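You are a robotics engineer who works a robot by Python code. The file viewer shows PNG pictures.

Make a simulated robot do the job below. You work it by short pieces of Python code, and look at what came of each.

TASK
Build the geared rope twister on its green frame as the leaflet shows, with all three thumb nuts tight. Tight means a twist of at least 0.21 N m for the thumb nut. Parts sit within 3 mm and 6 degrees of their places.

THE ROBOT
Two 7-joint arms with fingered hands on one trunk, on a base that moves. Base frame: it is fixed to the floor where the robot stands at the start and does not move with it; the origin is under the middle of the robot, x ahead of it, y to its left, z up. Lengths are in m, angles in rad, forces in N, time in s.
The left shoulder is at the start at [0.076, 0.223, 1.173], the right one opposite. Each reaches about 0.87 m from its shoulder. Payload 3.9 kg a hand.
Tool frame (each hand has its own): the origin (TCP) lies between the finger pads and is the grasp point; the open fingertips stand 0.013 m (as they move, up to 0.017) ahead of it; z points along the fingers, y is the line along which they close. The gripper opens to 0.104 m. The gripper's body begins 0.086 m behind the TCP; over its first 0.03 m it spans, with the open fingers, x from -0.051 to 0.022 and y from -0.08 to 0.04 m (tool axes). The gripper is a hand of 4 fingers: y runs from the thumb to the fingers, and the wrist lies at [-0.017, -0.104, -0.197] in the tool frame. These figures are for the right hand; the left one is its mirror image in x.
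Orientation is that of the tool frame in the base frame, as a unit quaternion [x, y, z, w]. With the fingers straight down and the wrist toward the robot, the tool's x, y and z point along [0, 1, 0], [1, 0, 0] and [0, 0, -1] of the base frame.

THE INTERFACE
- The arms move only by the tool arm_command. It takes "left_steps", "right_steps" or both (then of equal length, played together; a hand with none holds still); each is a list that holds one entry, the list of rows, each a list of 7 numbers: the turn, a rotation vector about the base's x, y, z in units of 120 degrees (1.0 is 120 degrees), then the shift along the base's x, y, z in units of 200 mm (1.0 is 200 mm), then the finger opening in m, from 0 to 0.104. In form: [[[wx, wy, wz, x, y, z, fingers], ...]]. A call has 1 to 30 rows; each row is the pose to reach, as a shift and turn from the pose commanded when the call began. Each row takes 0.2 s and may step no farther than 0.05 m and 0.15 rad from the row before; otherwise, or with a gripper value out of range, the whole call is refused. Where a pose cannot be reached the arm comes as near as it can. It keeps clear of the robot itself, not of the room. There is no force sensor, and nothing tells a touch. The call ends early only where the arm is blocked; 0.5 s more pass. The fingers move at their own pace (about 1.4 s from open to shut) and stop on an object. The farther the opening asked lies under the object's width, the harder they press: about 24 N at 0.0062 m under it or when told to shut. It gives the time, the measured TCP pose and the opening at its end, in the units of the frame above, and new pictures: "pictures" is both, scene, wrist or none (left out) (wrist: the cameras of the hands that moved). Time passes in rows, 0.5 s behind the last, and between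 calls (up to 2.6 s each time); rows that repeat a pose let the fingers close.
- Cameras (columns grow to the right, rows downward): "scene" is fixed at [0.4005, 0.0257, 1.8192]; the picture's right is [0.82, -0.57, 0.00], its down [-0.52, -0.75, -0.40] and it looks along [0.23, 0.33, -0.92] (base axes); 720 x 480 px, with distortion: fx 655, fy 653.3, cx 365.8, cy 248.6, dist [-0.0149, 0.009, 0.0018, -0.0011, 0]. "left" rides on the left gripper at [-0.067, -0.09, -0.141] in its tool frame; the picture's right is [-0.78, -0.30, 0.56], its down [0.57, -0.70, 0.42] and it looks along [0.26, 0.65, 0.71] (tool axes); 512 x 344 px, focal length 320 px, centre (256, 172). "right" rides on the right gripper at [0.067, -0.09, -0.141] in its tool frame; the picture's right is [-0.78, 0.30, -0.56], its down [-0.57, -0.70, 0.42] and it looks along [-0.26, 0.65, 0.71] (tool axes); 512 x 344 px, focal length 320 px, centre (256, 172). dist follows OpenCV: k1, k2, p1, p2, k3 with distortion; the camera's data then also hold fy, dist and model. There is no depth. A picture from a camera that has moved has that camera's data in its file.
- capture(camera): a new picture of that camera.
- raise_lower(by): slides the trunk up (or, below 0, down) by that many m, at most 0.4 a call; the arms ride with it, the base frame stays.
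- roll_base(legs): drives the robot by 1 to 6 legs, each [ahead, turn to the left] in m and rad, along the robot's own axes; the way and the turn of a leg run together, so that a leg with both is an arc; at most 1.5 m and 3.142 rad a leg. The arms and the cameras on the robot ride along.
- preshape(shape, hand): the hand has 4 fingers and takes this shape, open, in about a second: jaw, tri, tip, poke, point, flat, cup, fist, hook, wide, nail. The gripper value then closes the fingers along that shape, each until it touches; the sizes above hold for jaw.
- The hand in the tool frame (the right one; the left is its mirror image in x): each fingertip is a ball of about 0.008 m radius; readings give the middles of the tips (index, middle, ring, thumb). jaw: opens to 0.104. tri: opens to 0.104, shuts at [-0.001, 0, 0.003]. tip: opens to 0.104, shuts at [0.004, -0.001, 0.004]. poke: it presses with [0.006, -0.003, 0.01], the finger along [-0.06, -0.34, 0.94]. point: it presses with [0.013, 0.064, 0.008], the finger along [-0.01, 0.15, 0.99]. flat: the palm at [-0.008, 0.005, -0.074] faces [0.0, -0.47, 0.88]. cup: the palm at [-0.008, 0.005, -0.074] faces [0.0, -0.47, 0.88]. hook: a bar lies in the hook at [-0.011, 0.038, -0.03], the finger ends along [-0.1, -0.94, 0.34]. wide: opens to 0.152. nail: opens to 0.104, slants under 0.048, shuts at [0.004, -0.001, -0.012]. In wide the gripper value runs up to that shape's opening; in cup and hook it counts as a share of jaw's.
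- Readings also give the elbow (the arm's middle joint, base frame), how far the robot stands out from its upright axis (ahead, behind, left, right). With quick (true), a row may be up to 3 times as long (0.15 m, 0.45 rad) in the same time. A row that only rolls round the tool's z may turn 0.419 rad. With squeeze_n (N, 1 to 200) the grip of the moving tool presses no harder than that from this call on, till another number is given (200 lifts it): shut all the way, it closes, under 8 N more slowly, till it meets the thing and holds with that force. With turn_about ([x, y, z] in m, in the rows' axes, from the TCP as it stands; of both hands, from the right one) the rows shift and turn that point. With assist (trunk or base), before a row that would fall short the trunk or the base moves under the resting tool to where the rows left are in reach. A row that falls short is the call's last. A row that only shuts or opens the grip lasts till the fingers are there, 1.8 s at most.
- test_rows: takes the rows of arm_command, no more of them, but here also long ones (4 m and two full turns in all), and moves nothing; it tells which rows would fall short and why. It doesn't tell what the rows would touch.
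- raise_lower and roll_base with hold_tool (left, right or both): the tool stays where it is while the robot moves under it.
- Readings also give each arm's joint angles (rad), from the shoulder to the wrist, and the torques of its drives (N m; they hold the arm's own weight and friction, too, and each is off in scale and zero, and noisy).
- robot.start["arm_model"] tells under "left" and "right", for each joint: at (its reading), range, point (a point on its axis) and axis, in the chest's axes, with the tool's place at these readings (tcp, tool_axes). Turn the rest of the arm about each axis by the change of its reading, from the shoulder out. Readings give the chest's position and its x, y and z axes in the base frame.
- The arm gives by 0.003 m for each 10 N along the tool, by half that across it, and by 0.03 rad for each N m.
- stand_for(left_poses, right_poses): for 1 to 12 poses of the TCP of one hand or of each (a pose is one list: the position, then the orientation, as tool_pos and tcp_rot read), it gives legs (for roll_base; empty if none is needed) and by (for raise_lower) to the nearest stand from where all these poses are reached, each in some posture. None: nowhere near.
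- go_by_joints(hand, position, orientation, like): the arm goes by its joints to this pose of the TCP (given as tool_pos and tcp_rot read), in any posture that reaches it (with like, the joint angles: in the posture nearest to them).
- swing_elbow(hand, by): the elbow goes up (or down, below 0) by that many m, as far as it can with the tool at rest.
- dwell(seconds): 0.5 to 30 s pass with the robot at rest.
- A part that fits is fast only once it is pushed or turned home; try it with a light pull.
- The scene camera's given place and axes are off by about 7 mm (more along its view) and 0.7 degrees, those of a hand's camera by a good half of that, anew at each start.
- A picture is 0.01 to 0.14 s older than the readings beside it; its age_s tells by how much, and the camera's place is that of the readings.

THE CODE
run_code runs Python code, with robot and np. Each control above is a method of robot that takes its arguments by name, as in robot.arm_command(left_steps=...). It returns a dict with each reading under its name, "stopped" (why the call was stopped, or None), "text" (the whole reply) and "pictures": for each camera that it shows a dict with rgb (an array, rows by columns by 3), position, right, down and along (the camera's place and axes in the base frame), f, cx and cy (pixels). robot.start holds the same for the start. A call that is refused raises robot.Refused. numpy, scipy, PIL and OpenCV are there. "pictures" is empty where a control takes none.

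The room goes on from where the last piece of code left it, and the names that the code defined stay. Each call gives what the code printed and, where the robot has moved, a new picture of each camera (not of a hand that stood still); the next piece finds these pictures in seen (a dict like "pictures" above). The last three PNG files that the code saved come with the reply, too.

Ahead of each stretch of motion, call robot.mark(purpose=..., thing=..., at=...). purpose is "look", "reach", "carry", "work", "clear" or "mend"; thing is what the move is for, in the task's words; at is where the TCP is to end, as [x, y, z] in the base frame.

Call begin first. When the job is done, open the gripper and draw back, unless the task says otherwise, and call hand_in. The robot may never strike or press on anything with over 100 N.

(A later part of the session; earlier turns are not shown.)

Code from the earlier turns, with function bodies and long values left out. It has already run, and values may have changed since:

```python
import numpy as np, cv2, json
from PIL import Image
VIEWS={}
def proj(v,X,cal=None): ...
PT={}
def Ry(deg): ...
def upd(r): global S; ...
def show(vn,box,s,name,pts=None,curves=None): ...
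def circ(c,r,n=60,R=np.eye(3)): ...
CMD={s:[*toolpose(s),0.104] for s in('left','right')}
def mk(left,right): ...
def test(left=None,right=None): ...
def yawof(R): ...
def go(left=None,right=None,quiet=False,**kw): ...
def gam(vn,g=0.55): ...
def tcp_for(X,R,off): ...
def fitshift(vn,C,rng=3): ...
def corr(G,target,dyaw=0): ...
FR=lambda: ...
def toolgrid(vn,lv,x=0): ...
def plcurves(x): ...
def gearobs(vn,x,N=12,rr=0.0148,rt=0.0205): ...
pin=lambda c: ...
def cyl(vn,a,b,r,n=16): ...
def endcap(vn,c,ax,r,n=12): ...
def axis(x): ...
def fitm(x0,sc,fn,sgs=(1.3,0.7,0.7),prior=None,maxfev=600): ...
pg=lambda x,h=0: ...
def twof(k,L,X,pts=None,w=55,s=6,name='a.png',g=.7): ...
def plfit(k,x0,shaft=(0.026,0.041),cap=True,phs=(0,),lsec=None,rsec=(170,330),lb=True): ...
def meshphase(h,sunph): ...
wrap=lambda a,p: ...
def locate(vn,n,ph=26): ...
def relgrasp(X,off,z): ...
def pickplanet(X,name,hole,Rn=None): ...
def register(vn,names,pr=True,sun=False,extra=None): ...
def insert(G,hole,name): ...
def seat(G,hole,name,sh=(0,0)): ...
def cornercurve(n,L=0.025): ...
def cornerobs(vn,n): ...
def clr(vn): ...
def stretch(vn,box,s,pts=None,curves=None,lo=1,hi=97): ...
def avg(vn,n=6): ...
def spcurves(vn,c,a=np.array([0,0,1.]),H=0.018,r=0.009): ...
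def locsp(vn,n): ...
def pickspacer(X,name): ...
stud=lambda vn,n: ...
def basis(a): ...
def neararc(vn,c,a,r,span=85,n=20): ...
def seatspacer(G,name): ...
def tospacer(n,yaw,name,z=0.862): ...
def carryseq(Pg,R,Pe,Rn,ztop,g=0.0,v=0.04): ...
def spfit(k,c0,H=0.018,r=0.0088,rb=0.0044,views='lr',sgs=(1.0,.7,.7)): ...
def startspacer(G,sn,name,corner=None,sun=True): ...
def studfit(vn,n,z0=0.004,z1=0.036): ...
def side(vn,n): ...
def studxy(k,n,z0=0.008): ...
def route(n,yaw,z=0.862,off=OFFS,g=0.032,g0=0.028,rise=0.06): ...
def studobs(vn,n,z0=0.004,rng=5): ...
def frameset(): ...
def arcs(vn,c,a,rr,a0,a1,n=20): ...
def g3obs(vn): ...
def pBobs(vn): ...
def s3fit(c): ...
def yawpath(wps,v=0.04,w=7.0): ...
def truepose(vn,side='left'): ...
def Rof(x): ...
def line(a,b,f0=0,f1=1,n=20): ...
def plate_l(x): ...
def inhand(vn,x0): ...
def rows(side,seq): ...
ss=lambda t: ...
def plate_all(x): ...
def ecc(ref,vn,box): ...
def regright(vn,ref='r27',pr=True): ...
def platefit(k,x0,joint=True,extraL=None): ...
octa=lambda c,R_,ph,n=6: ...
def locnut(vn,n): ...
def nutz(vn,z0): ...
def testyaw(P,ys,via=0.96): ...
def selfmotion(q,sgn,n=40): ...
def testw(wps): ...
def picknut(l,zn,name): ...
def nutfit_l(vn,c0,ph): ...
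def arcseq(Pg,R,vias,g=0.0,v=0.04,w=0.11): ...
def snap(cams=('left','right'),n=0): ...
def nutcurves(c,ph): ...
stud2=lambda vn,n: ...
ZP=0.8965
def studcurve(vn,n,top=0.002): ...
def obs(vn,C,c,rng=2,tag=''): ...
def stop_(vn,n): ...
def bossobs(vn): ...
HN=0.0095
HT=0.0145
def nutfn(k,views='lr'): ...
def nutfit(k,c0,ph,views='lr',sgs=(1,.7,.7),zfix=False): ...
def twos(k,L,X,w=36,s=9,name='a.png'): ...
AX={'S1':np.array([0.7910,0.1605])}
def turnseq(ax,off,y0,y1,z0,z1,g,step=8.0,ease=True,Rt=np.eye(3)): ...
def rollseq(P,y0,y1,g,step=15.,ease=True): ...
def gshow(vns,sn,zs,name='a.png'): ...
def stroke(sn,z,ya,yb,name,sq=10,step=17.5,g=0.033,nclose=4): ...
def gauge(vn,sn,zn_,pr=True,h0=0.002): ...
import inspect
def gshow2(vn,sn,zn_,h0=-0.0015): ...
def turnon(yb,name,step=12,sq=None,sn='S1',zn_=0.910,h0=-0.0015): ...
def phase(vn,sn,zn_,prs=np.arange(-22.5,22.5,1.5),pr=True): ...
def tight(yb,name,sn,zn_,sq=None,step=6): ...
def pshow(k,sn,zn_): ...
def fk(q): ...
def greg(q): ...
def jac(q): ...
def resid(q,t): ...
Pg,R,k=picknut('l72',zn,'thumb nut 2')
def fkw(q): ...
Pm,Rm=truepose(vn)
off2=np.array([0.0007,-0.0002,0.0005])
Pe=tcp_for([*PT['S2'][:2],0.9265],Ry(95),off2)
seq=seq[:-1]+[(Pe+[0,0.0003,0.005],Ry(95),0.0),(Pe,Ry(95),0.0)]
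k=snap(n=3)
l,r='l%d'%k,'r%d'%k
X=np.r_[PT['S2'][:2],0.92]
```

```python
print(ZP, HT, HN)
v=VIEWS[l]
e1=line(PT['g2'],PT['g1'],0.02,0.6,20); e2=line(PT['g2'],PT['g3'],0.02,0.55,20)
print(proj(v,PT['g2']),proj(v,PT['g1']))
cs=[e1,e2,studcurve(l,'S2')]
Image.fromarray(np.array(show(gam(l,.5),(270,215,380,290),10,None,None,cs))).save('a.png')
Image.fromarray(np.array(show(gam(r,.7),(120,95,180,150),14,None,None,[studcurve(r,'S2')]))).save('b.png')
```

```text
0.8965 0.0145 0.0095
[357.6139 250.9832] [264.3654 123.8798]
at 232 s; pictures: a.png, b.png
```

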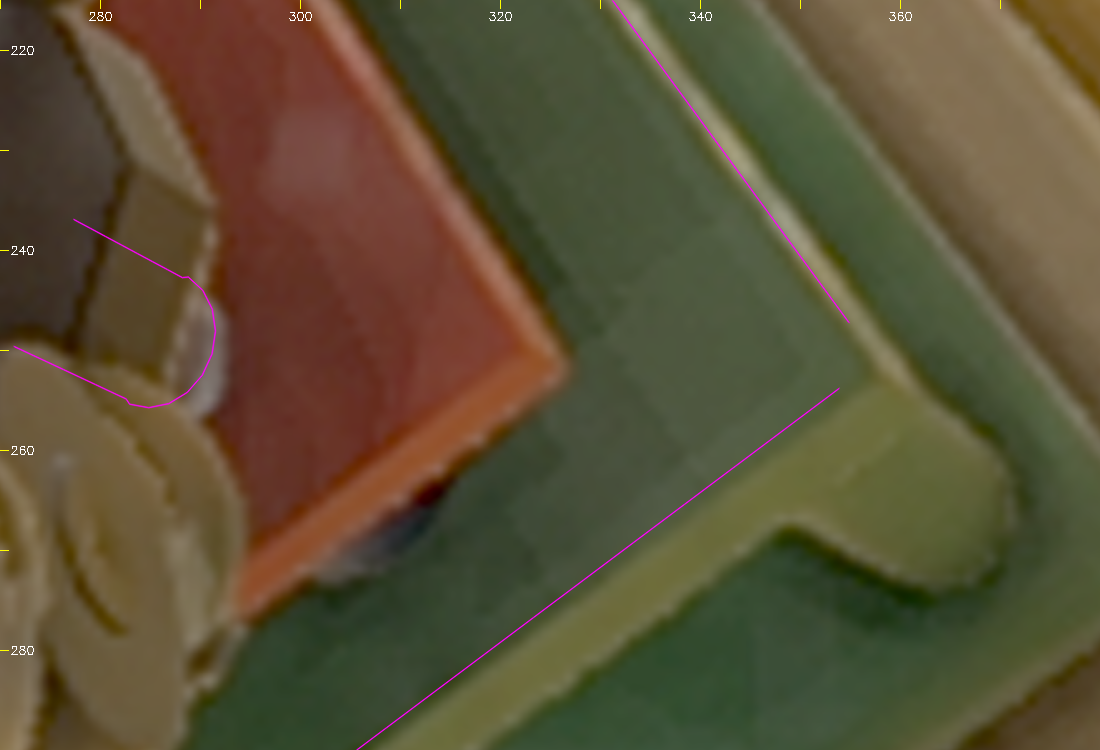

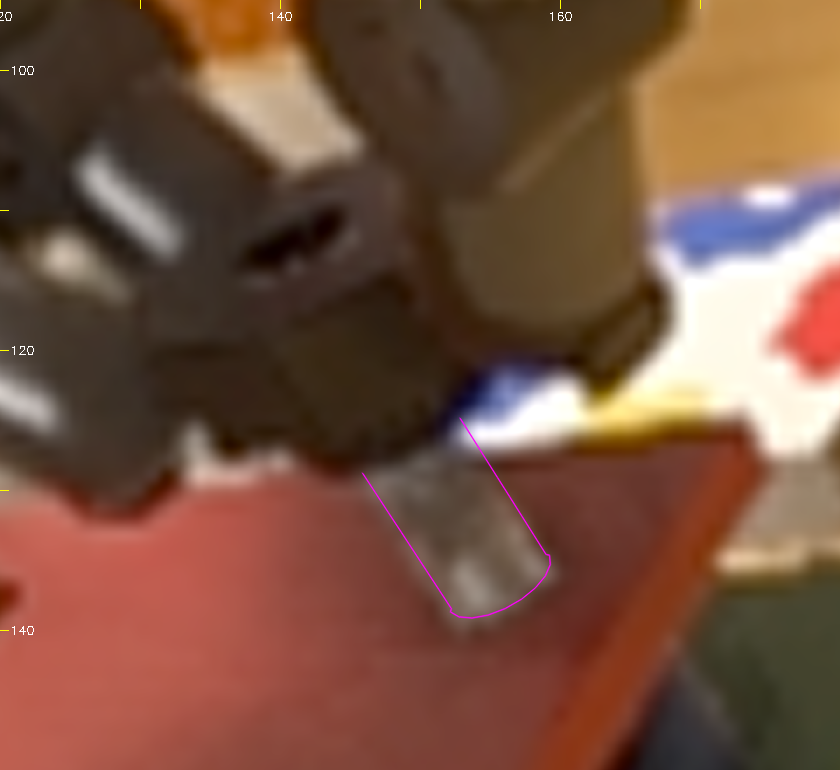

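```python
base=np.r_[PT['S2'][:2],ZP]; v['d']=np.zeros(6)
register(l,[],extra=[(PT['g2'],np.array([357.9,252.3])),(PT['g1'],proj(v,PT['g1'])+[0.6,1.1]),(base,proj(v,base)+[1.1,1.3])])
G,L=nutfit(k,np.r_[PT['S2'][:2],0.927],95+22.5+1)
print('top err',np.round((G[:2]-PT['S2'][:2])*1000,1))
twos(k,L,X)
```

```text
l74 d [ 0.9 -0.5 -0.1 -0.3 -0.6 -0.2] res [[0.3, -0.0], [-0.1, -0.1], [-0.4, -0.0]]
nut [  0.8143   0.0545   0.9271 119.6906  -0.3171   1.3118] 0.292 bottom [0.8139 0.0544 0.9126] in tool [ 0.7 -0.4  1.1] rel 2.3
top err [ 1.5 -0.5]
at 232 s; pictures: a.png
```

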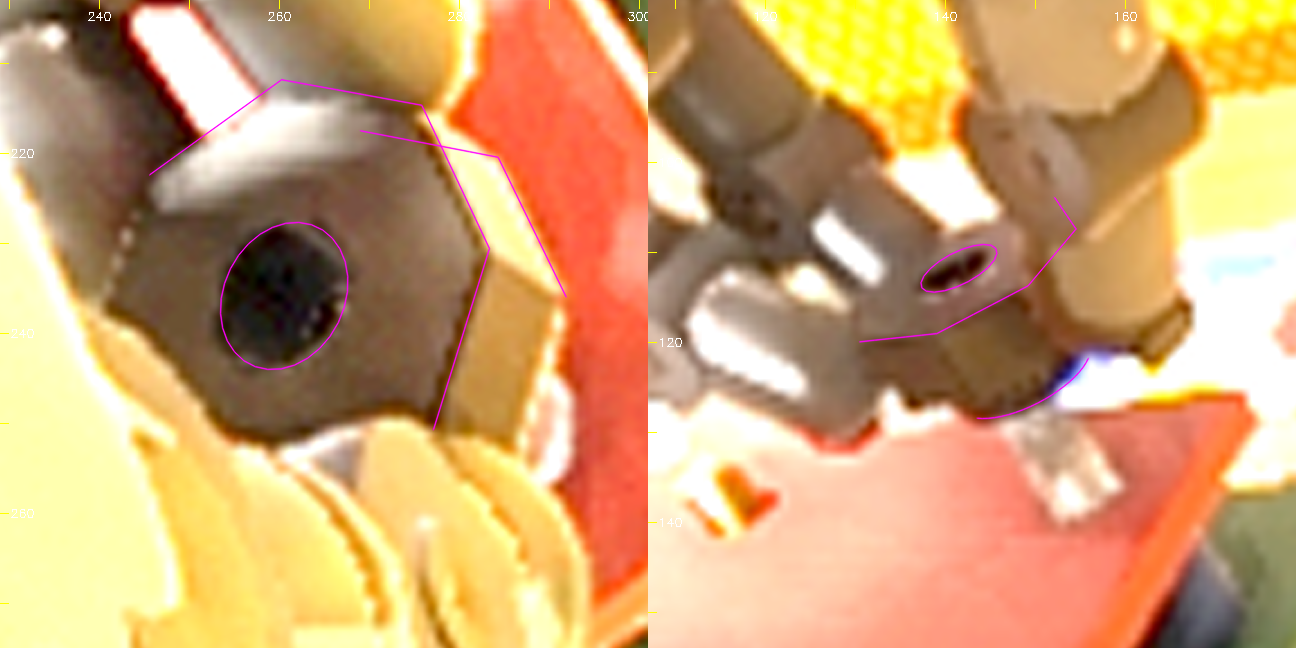

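```python
P1=Pe+[-0.0013,0.0005,0]
robot.mark(purpose='carry',thing='thumb nut 2',at=[*P1[:2],0.916])
go([(np.r_[P1[:2],z],Ry(95),0.0) for z in (0.9262,0.9248,0.923,0.921)]); k=snap(n=2); l,r='l%d'%k,'r%d'%k
regright(r); print(np.round(resid(S['left_joint angles'],S['left_joint torques']),2))
twos(k,[(r,C,1) for C in nutcurves(np.r_[PT['S2'][:2],0.921],95+22.5+2.8)[::2]],X)
```

```text
left P [0.8137 0.0545 0.9208] err mm [ 1.5 -1.3 -0.2] rot err deg [-0.11 -0.12 -0.07] yaw 94.9 gap 0.0173
  q [1.651, 0.335, -1.677, 1.108, 1.566, -1.836, 2.702] tq [21.14, 6.77, 8.81, -1.92, -1.02, -0.76, -0.04]
  tips [[-0.008, 0.0164, 0.0035], [0.01, 0.0145, 0.0036], [0.03, -0.0032, -0.065], [-0.0001, -0.0211, 0.0027]]
views 75
g4 [-0.24 -0.25] 0.93; g3 [-0.19 -0.2 ] 0.85; g2 [-0.21 -0.25] 0.85; [-1.2  0.   0.8  0.   0.5 -0.9]
[-1.74  0.46  0.22 -0.29 -0.04 -0.12  0.02]
at 233 s; pictures: scene, left, a.png
```

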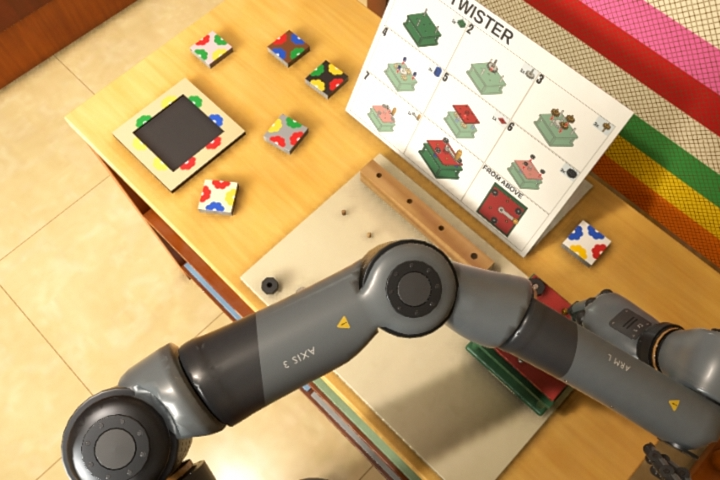

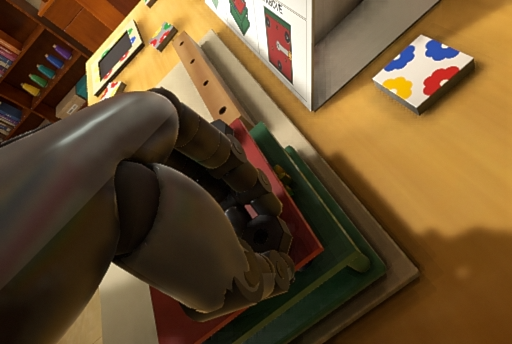

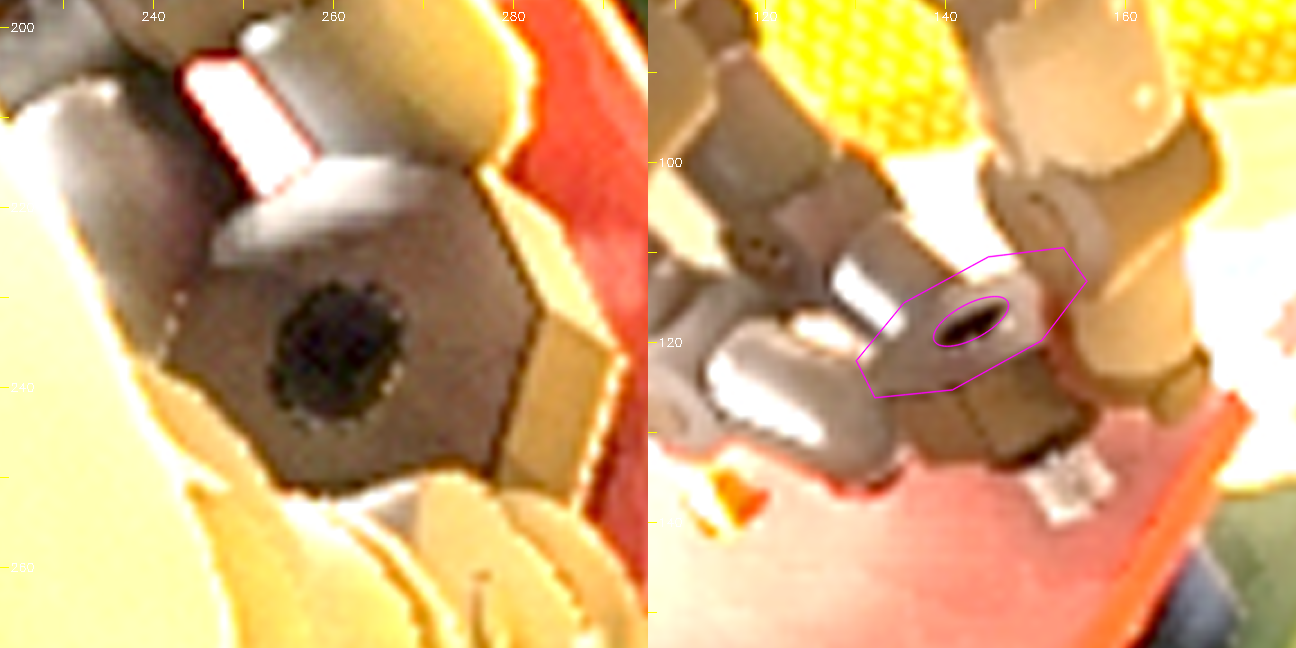

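```python
AX['S2']=np.array([0.8124,0.0552])
P=np.r_[AX['S2'],0.914]
seq=[(np.r_[AX['S2']+[-.0002,.0004],0.9185],Ry(95),0.0),(np.r_[AX['S2'],0.916],Ry(95),0.0),(P,Ry(95),0.0)]+rollseq(P,95,-130,0.0,13)
t=robot.test_rows(**mk(seq,None))['text'].split('\n')[0]; print(len(seq),t)
assert 'every row' in t
robot.mark(purpose='work',thing='thumb nut 2',at=P.tolist())
go(seq,squeeze_n=12); k=snap(n=2); l,r='l%d'%k,'r%d'%k
print(np.round(resid(S['left_joint angles'],S['left_joint torques']),2))
g=gshow2(l,'S2',0.9145,0.003)
Image.fromarray(np.array(show(gam(r,.7),(120,95,180,150),14,None))).save('b.png')
```

```text
22 every row is in reach
left P [0.8131 0.0545 0.9156] err mm [ 0.7 -0.7  1.6] rot err deg [-0.28  0.23  0.12] yaw -129.9 gap 0.0185
  q [1.464, 0.419, -1.248, 0.677, 2.164, -1.635, -1.728] tq [22.61, 6.59, 7.17, -0.39, -0.51, 0.56, -0.13]
  tips [[-0.008, 0.0164, 0.0035], [0.0109, 0.0156, 0.0024], [0.03, -0.0032, -0.065], [-0.0002, -0.019, 0.0019]]
views 76
[-1.18  0.9  -1.8  -0.58 -0.51  0.42 -0.08]
l76 nut [0.8131 0.0539 0.9145] in tool [1.3 0.8 1.3] depth mm 2.2 rel phase 1.4 yaw -129.9 0.301
at 238 s; pictures: scene, left, a.png, b.png
```

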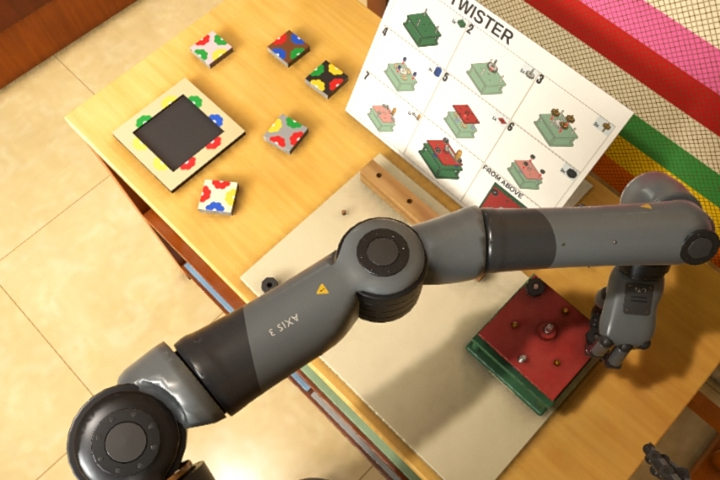

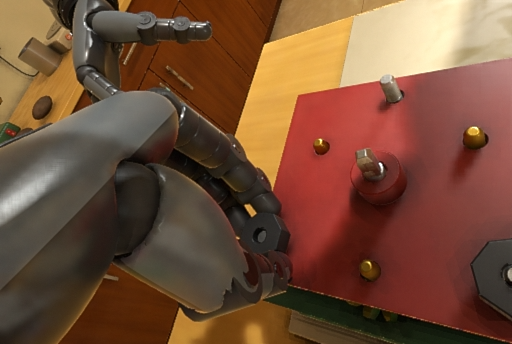

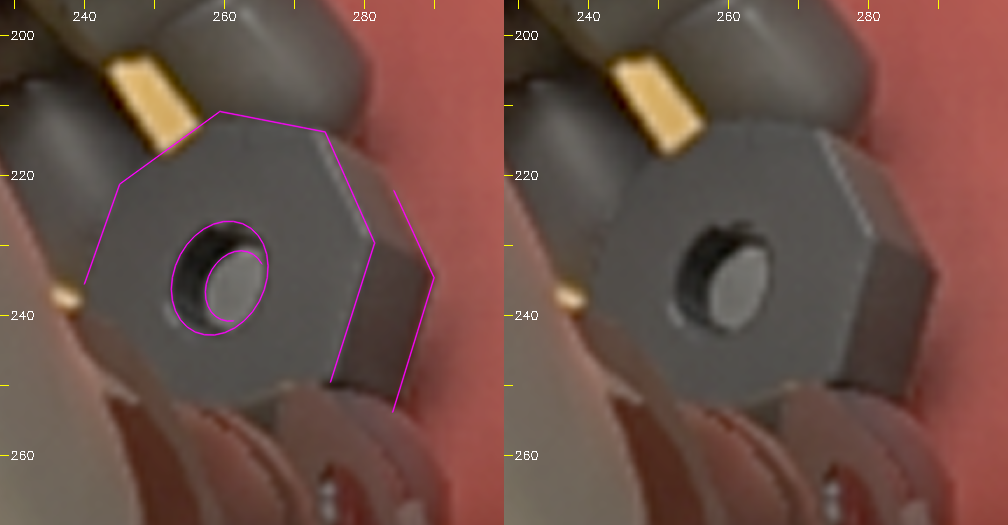

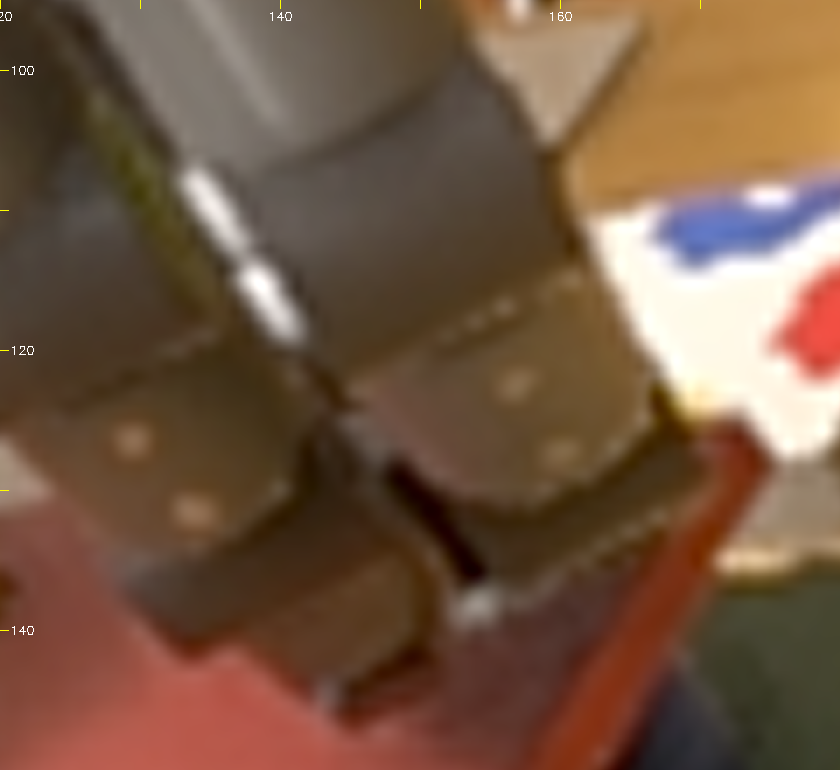

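```python
for z,zn_,h0 in ((0.914,0.9132,0.0015),(0.9133,0.9123,0.0005)):
    k=stroke('S2',z,95,-130,'thumb nut 2',sq=11); g=gshow2('l%d'%k,'S2',zn_,h0)
    print(np.round(resid(S['left_joint angles'],S['left_joint torques']),2))
    if abs(g['p'])>12 or np.linalg.norm(np.array(S['left_tool_pos'])-CMD['left'][0])>0.004: print('check'); break
```

```text
left P [0.8131 0.0557 0.9132] err mm [ 0.7  0.5 -0.8] rot err deg [-0.12 -0.32  0.01] yaw -130.0 gap 0.0225
  q [1.452, 0.414, -1.241, 0.675, 2.142, -1.625, -1.735] tq [25.44, 6.21, 9.2, 0.25, -0.04, 0.17, -0.11]
  tips [[-0.0078, 0.0179, 0.0034], [0.0109, 0.0156, 0.0024], [0.0305, -0.0048, -0.064], [0.0005, -0.0176, 0.0019]]
views 77
l77 nut [0.8125 0.054  0.9132] in tool [0.6 2.4 0.1] depth mm 1.5 rel phase 2.6 yaw -130.1 0.308
[ 1.7   0.6   0.21 -0.03 -0.03  0.03 -0.06]
left P [0.8113 0.0552 0.9133] err mm [-1.1  0.   0. ] rot err deg [-0.41 -0.46 -0.24] yaw -130.2 gap 0.0201
  q [1.443, 0.419, -1.23, 0.691, 2.136, -1.621, -1.735] tq [25.38, 6.02, 9.22, 0.24, -0.06, 0.5, -0.17]
  tips [[-0.0081, 0.0166, 0.0027], [0.0114, 0.0165, 0.0043], [0.0305, -0.0048, -0.064], [-0.0012, -0.0185, 0.003]]
views 78
l78 nut [0.8124 0.0536 0.9123] in tool [0.9 1.2 0.7] depth mm 0.5 rel phase 8.7 yaw -130.3 0.311
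[ 1.73  0.44  0.21 -0.11 -0.05  0.35 -0.12]
at 256 s; pictures: scene, a.png
```

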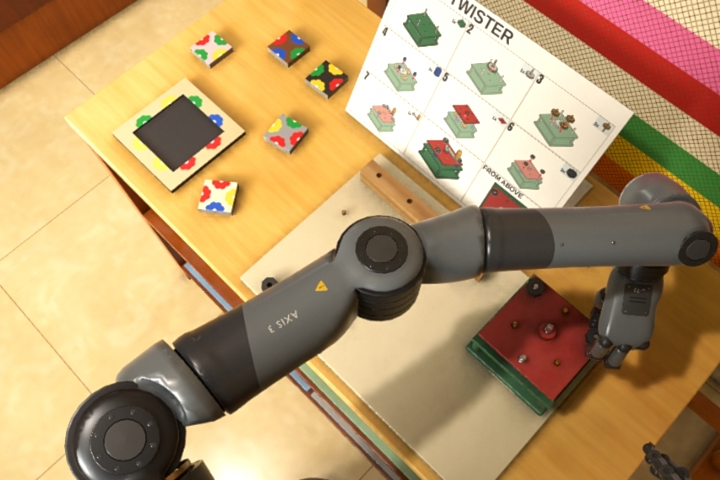

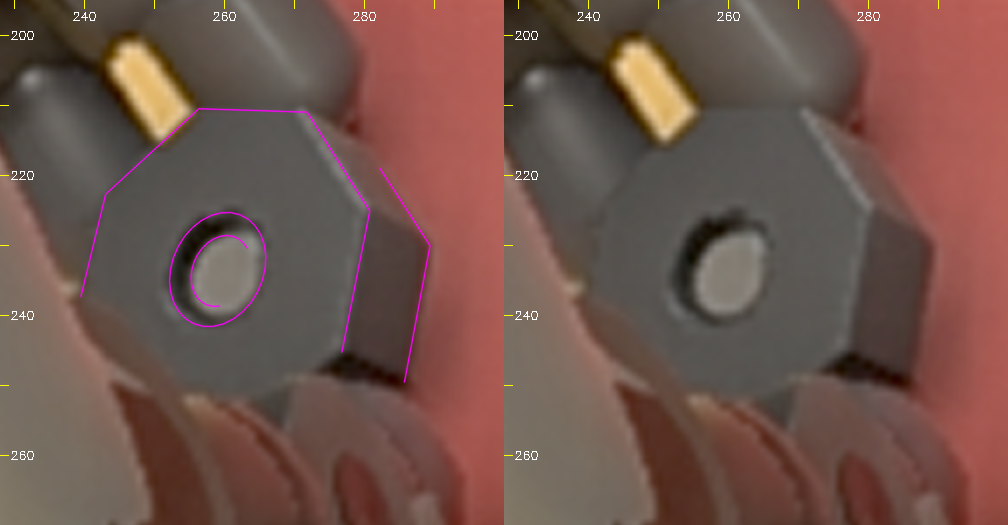

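```python
for z,zn_,h0 in ((0.9125,0.9113,-0.0005),(0.912,0.9104,-0.0014)):
    k=stroke('S2',z,97,-130,'thumb nut 2',sq=12,step=17.6); g=gshow2('l%d'%k,'S2',zn_,h0)
    print(np.round(resid(S['left_joint angles'],S['left_joint torques']),2))
    if abs(g['p'])>14 or np.linalg.norm(np.array(S['left_tool_pos'])-CMD['left'][0])>0.004: print('check'); break
```

```text
left P [0.8123 0.0559 0.912 ] err mm [-0.1  0.7 -0.5] rot err deg [-0.62 -0.02  0.12] yaw -129.9 gap 0.0184
  q [1.457, 0.417, -1.255, 0.675, 2.168, -1.623, -1.742] tq [25.77, 5.43, 9.51, 0.14, 0.19, 0.68, -0.16]
  tips [[-0.0079, 0.0167, 0.0038], [0.0114, 0.0165, 0.0043], [0.029, -0.0051, -0.0648], [0.0, -0.0183, 0.0029]]
views 79
l79 nut [0.8122 0.0541 0.9113] in tool [0.8 2.  1. ] depth mm -0.4 rel phase 3.7 yaw -129.9 0.315
[ 2.06 -0.23  0.6  -0.07  0.2   0.54 -0.11]
left P [0.8124 0.0556 0.9111] err mm [ 0.   0.4 -0.9] rot err deg [-0.47  0.05 -0.13] yaw -130.1 gap 0.0179
  q [1.45, 0.415, -1.243, 0.675, 2.154, -1.625, -1.74] tq [25.34, 6.43, 9.13, 0.29, 0.08, 0.37, -0.14]
  tips [[-0.0079, 0.0167, 0.0038], [0.0114, 0.0165, 0.0043], [0.0299, -0.004, -0.0639], [-0.0015, -0.0195, 0.0034]]
views 80
l80 nut [0.8125 0.0538 0.9104] in tool [1.2 1.7 1.2] depth mm -0.7 rel phase 8.0 yaw -130.2 0.301
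[ 1.64  0.8   0.24  0.01  0.09  0.23 -0.09]
at 274 s; pictures: scene, a.png
```

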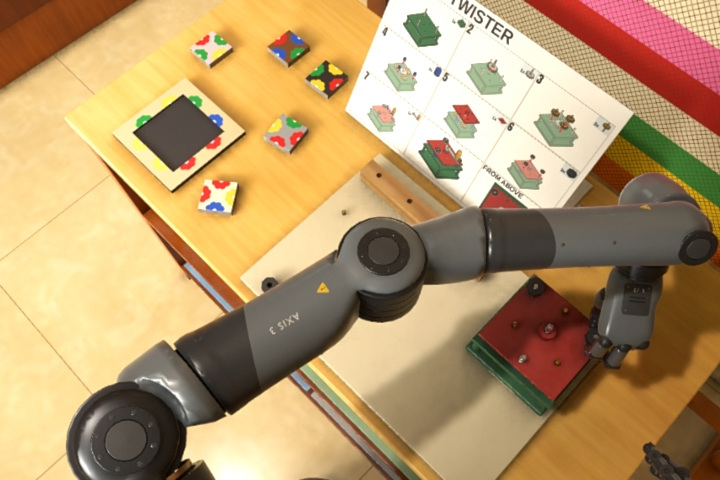

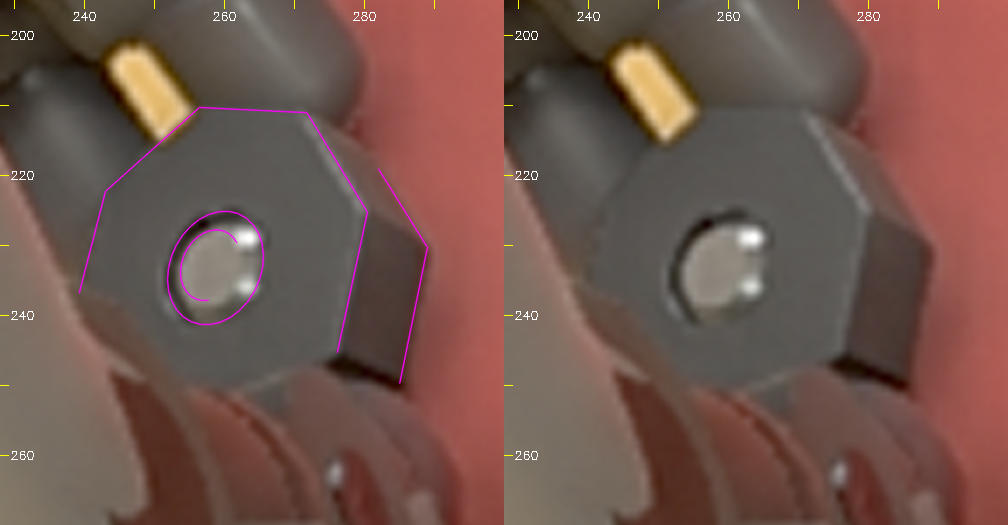

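```python
k=stroke('S2',0.912,97,-130,'thumb nut 2',sq=12,step=17.6); g=gshow2('l%d'%k,'S2',0.9098,-0.002)
print(np.round(resid(S['left_joint angles'],S['left_joint torques']),2)); g=phase('l%d'%k,'S2',0.9098)
```

```text
left P [0.8129 0.056  0.9108] err mm [ 0.5  0.8 -1.2] rot err deg [-0.32  0.12 -0.24] yaw -130.2 gap 0.0183
  q [1.45, 0.396, -1.239, 0.644, 2.143, -1.635, -1.754] tq [26.18, 5.78, 9.17, 0.25, 0.18, 0.52, -0.14]
  tips [[-0.0078, 0.0185, 0.0041], [0.0114, 0.0165, 0.0043], [0.0299, -0.004, -0.0639], [0.0003, -0.0182, 0.0023]]
views 81
l81 nut [0.8129 0.0544 0.9098] in tool [0.7 1.7 1.1] depth mm -1.8 rel phase 2.3 yaw -130.3 0.298
[ 2.38  0.18  0.53 -0.08  0.19  0.4  -0.09]
l81 c [0.8125 0.0544] rel 6.3 abs 11.0 r 13.8 s 0.261 [(np.float64(7.0), np.float64(0.26)), (np.float64(5.0), np.float64(0.249))]
at 283 s; pictures: scene, a.png
```

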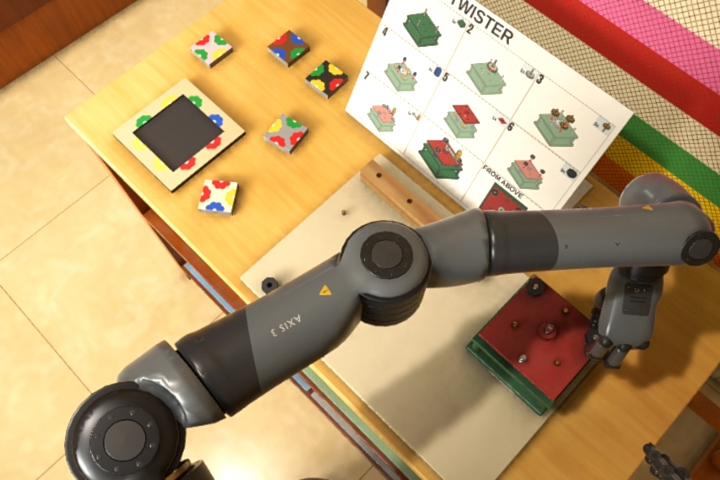

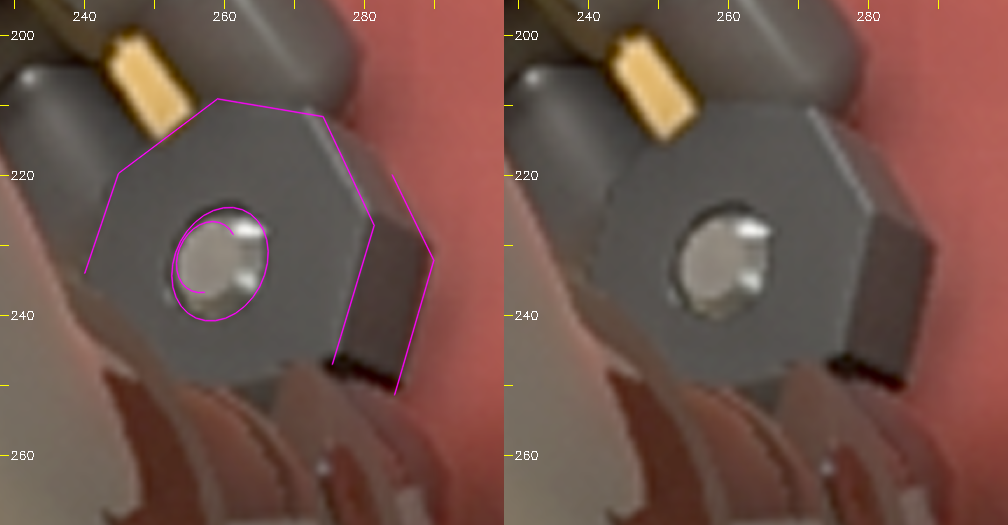

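```python
k=stroke('S2',0.9122,56,-44,'thumb nut 2',sq=24,step=12); g=pshow(k,'S2',0.9095)
print(np.round(resid(S['left_joint angles'],S['left_joint torques']),2))
```

```text
left P [0.8121 0.0559 0.9109] err mm [-0.3  0.7 -1.3] rot err deg [-0.23 -0.35  0.01] yaw -44.0 gap 0.0168
  q [1.772, 0.937, -2.016, 1.777, 1.408, -0.356, 0.597] tq [21.92, 5.79, 13.54, -3.34, -0.89, 1.38, -0.05]
  tips [[-0.0077, 0.0166, 0.0046], [0.0103, 0.0138, 0.0043], [0.0298, -0.0041, -0.0647], [0.0003, -0.0182, 0.0023]]
views 82
l82 c [0.8133 0.0548] rel 4.1 abs 5.0 r 14.2 s 0.272 [(np.float64(4.1), np.float64(0.272)), (np.float64(-10.0), np.float64(0.247))]
[-0.9   0.47  3.62 -1.34 -0.19  0.42  0.  ]
at 290 s; pictures: scene, left, a.png
```

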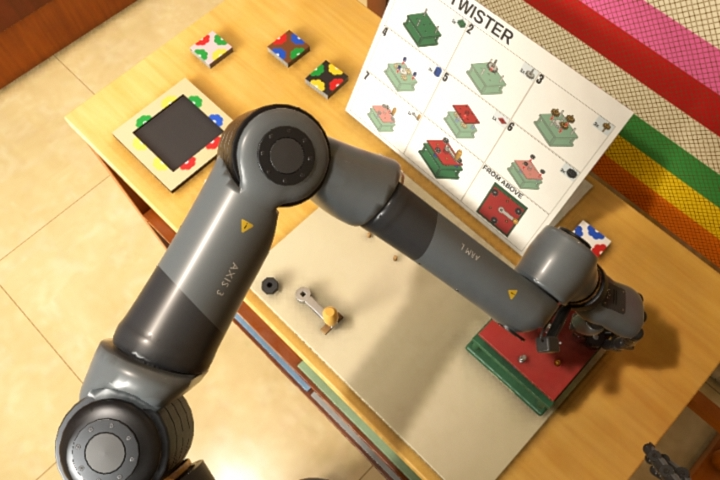

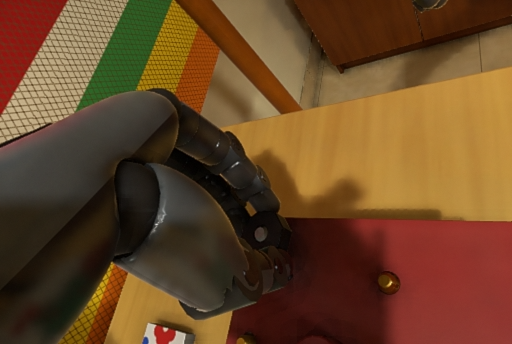

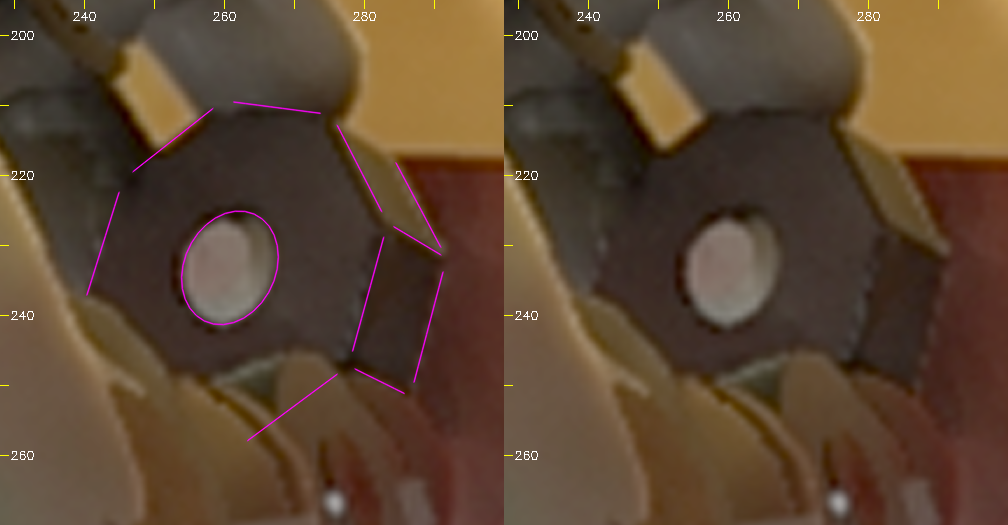

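```python
k,g=tight(-89,'thumb nut 2','S2',0.9092,step=9)
print(np.round(resid(S['left_joint angles'],S['left_joint torques']),2))
```

```text
left P [0.8141 0.0555 0.9119] err mm [ 1.7  0.3 -0.3] rot err deg [-0.34 -0.    0.15] yaw -88.9 gap 0.016
  q [1.464, 0.82, -1.459, 1.33, 2.215, -0.958, -0.979] tq [22.47, 5.55, 14.02, -0.52, -0.1, 0.86, -0.11]
  tips [[-0.0077, 0.0184, 0.0044], [0.0103, 0.0138, 0.0043], [0.0298, -0.0041, -0.0647], [-0.0013, -0.0178, 0.0027]]
views 83
l83 c [0.814  0.0534] rel 3.9 abs 5.1 r 14.2 s 0.25 [(np.float64(7.8), np.float64(0.242)), (np.float64(-10.0), np.float64(0.233))]
[ 1.   -0.49 -0.1  -0.02  0.22  0.06 -0.06]
at 292 s; pictures: scene, left, a.png
```

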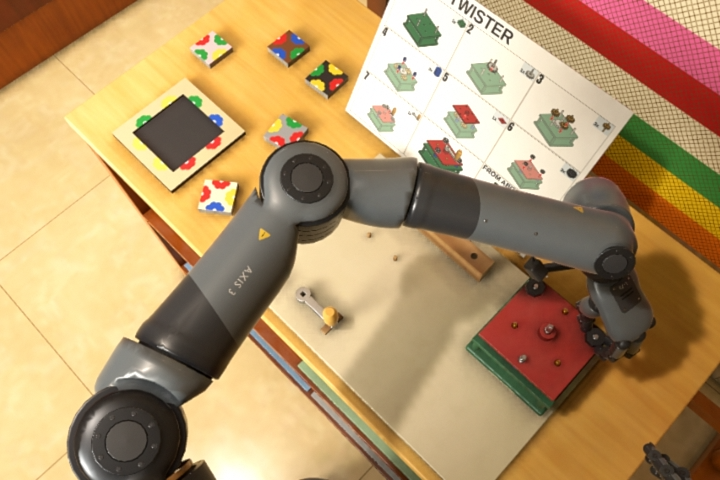

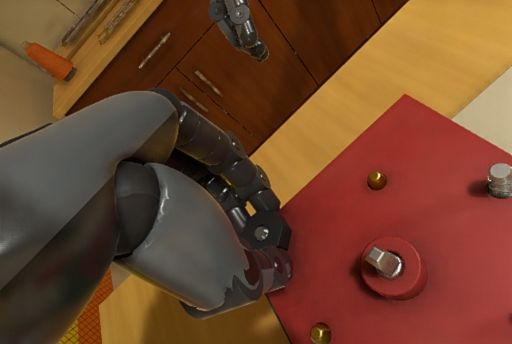

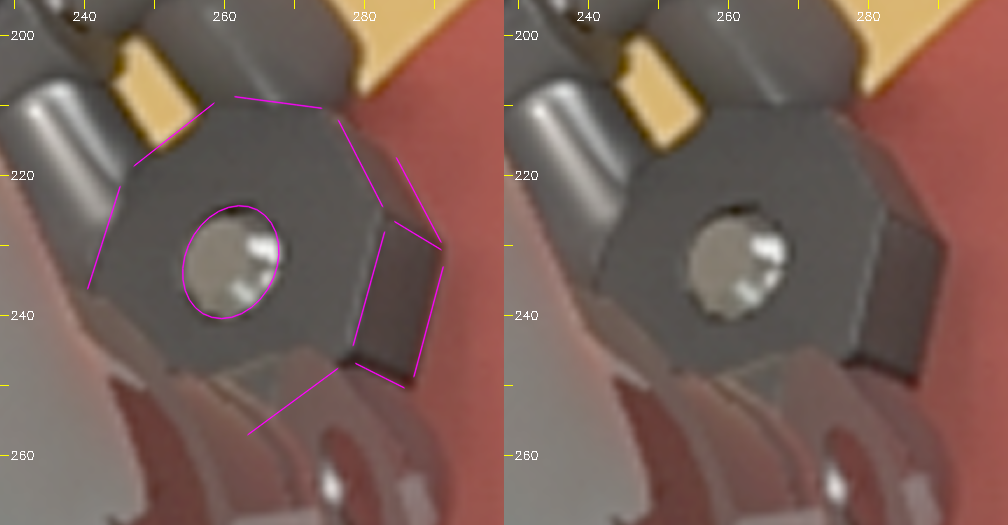

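```python
k,g=tight(-127,'thumb nut 2','S2',0.9092,step=8)
print(np.round(resid(S['left_joint angles'],S['left_joint torques']),2))
```

```text
left P [0.8131 0.0554 0.9102] err mm [ 0.7  0.2 -2. ] rot err deg [-0.22  0.07  0.28] yaw -126.7 gap 0.017
  q [1.468, 0.45, -1.304, 0.723, 2.215, -1.569, -1.686] tq [23.81, 5.65, 8.76, 0.6, 0.19, -1.33, -0.19]
  tips [[-0.0077, 0.0184, 0.0044], [0.0107, 0.0138, 0.0034], [0.0298, -0.0041, -0.0647], [-0.0018, -0.0168, 0.0024]]
views 84
l84 c [0.8112 0.0542] rel 15.0 abs 23.2 r 14.0 s 0.269 [(np.float64(-30.0), np.float64(0.269)), (np.float64(15.0), np.float64(0.269))]
[ 0.3  -0.09 -0.86  0.63  0.2  -1.51 -0.14]
at 293 s; pictures: scene, left, a.png
```

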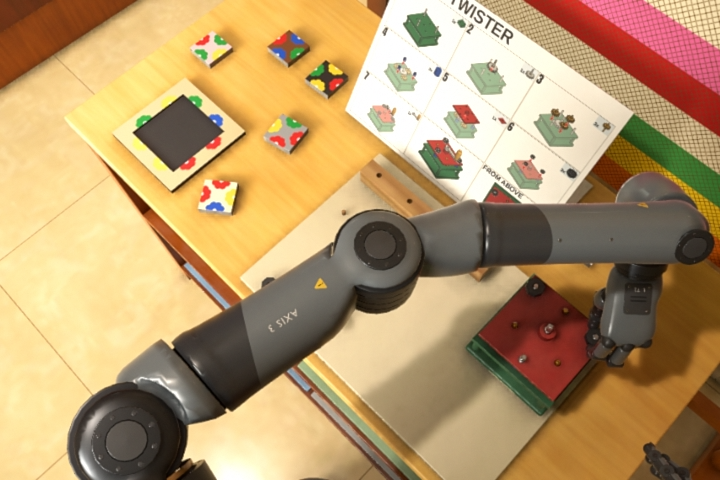

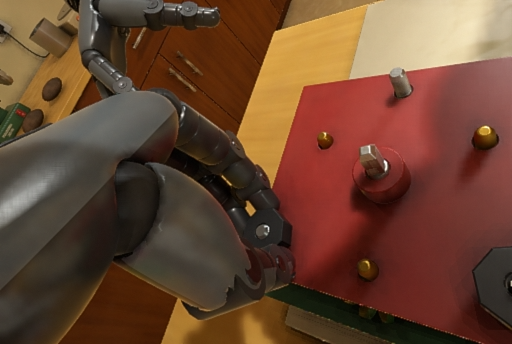

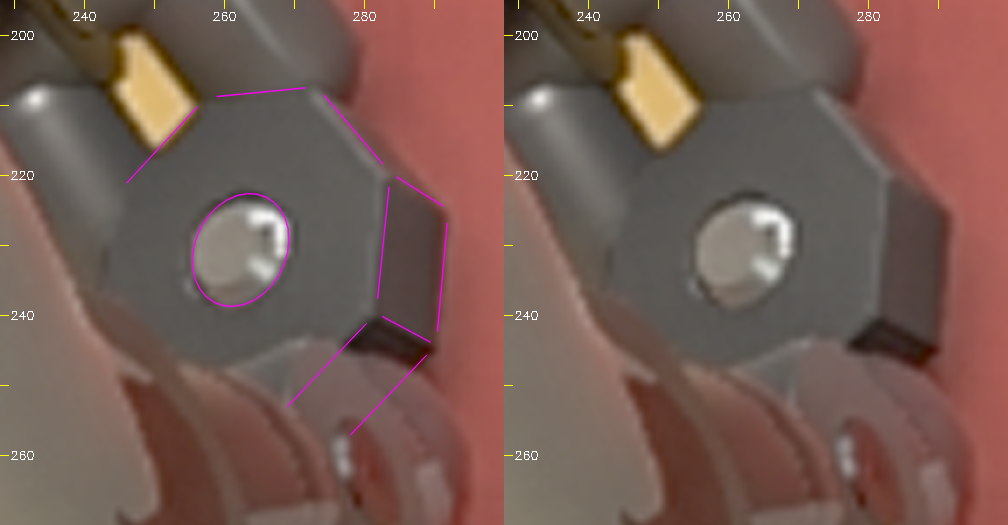

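```python
k=stroke('S2',0.9120,-22,-67,'thumb nut 2',sq=30,step=7); g=pshow(k,'S2',0.9092)
print(np.round(resid(S['left_joint angles'],S['left_joint torques']),2))
```

```text
left P [0.8159 0.057  0.9122] err mm [3.5 1.8 0.2] rot err deg [-0.38 -0.43  0.54] yaw -66.5 gap 0.0145
  q [0.85, 0.623, -0.653, 1.571, 1.241, -1.239, -0.367] tq [18.8, -0.85, 8.96, 4.97, 1.08, 0.56, -0.03]
  tips [[-0.0077, 0.0184, 0.0044], [0.0111, 0.0102, 0.002], [0.0304, -0.0036, -0.0632], [0.0052, -0.0163, 0.0024]]
views 85
l85 c [0.8137 0.0541] rel 27.5 abs 6.0 r 13.9 s 0.278 [(np.float64(-17.0), np.float64(0.278)), (np.float64(-15.6), np.float64(0.277))]
[-1.21 -5.36 -2.49  1.66  1.64 -0.57  0.02]
at 300 s; pictures: scene, left, a.png
```

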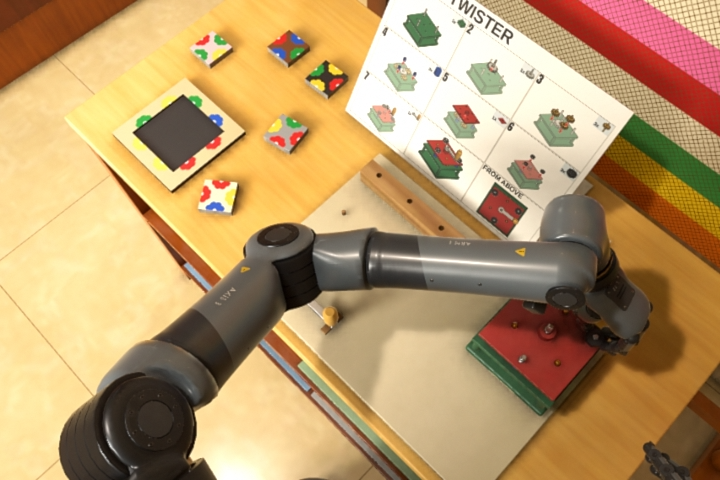

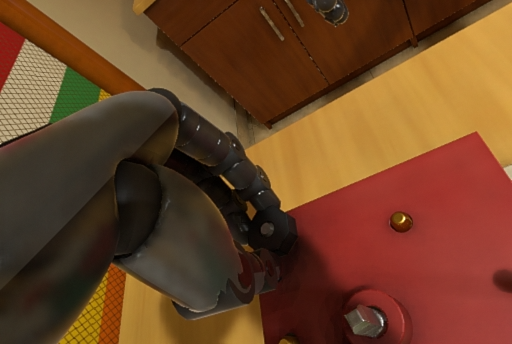

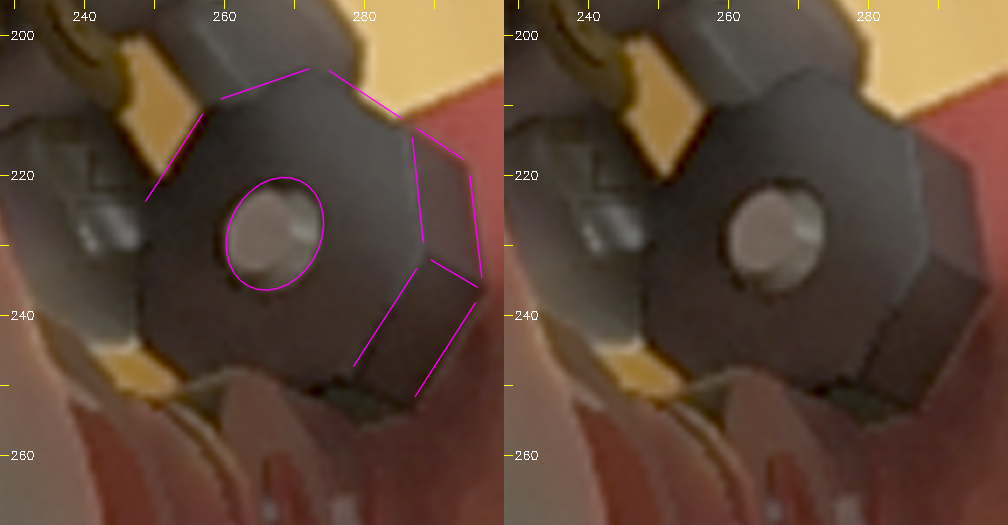

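```python
SG=np.array([1.0,.7,.9,.35,.22,.28,.045])
def wrench(vn,pr=True):
    s=VIEWS[vn]['S']; q=s['left_joint angles']; res=resid(q,s['left_joint torques']); J=jac(q)[:,[0,1,2,5,3,4]]
    A=np.r_[J/SG[:,None],np.diag([0,0,0,0,1/.08,1/.08])]; b=np.r_[res/SG,np.zeros(6)]
    x=np.linalg.lstsq(A,b,rcond=None)[0]; C=np.linalg.inv(A.T@A)
    if pr: print(vn,'hand exerts F',np.round(x[:3],1),'Mz about TCP',round(x[3],3),'+-',round(C[3,3]**.5,3))
    return x
for k_ in (66,67,68,69,70,71,79,80,81,82,83,84,85): wrench('l%d'%k_)
A=VIEWS['r72']['rgb'].astype(float); B=VIEWS['r85']['rgb'].astype(float)
Image.fromarray(np.clip(128+2*(B-A),0,255).astype(np.uint8)[80:300,:260]).resize((1040,880)).save('b.png')
regright('r85')
```

```text
l66 hand exerts F [ 1.6 -1.4 -1.2] Mz about TCP -0.015 +- 0.084
l67 hand exerts F [1.3 0.8 0.6] Mz about TCP -0.045 +- 0.081
l68 hand exerts F [ 1.8 -0.2 -0.1] Mz about TCP -0.065 +- 0.084
l69 hand exerts F [-0.1 -2.9 -2.3] Mz about TCP -0.203 +- 0.08
l70 hand exerts F [ 0.9 -0.9 -0.7] Mz about TCP -0.272 +- 0.081
l71 hand exerts F [ 3.2 -2.3 -0.8] Mz about TCP -0.394 +- 0.081
l79 hand exerts F [ 2.4 -1.6  1.9] Mz about TCP -0.026 +- 0.084
l80 hand exerts F [ 1.4 -0.3  2.4] Mz about TCP -0.068 +- 0.084
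l81 hand exerts F [ 2.1 -1.1  2.8] Mz about TCP -0.031 +- 0.083
l82 hand exerts F [ 4.  -2.   0.1] Mz about TCP -0.007 +- 0.081
l83 hand exerts F [ 0.2 -0.6  0.7] Mz about TCP -0.084 +- 0.083
l84 hand exerts F [-4.8  2.4  2.3] Mz about TCP -0.448 +- 0.083
l85 hand exerts F [-4.6 -5.8 -3.6] Mz about TCP -0.272 +- 0.079
g4 [-0.91  0.1 ] 0.88; g3 [-0.46  0.35] 0.94; g2 [-0.27 -0.31] 0.82; [ 0.2 -0.6 -0.1 -0.1 -0.2 -0.7]
at 300 s; pictures: b.png
```

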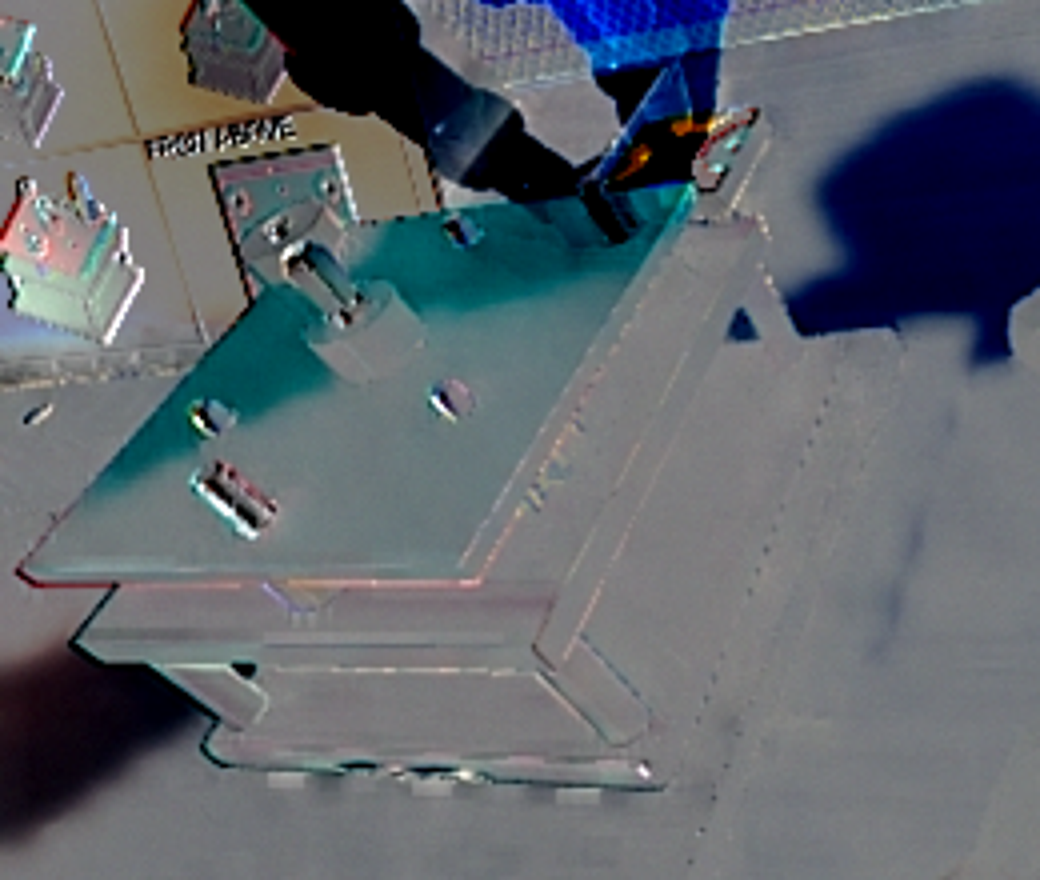

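```python
AX['S2']=np.array([0.8118,0.0546])
k=stroke('S2',0.9118,-38,-79,'thumb nut 2',sq=30,step=7); g=pshow(k,'S2',0.9092); wrench('l%d'%k)
print(np.round(resid(S['left_joint angles'],S['left_joint torques']),2))
```

```text
left P [0.8115 0.0531 0.9114] err mm [-0.3 -1.5 -0.4] rot err deg [-0.34 -0.03  0.82] yaw -78.2 gap 0.0144
  q [0.906, 0.602, -0.653, 1.471, 1.389, -1.307, -0.611] tq [21.69, 4.7, 12.31, 3.17, -0.42, 1.02, -0.39]
  tips [[-0.0086, 0.016, 0.0045], [0.0112, 0.0127, 0.0034], [0.0293, -0.0048, -0.066], [-0.0076, -0.0175, 0.0032]]
views 86
l86 c [0.8132 0.054 ] rel -14.4 abs 42.4 r 14.3 s 0.23 [(np.float64(-16.5), np.float64(0.222)), (np.float64(-3.1), np.float64(0.216))]
l86 hand exerts F [1.  0.6 1. ] Mz about TCP -0.385 +- 0.079
[ 0.93  0.1   1.14 -0.03 -0.01 -0.01 -0.34]
at 305 s; pictures: scene, left, a.png
```

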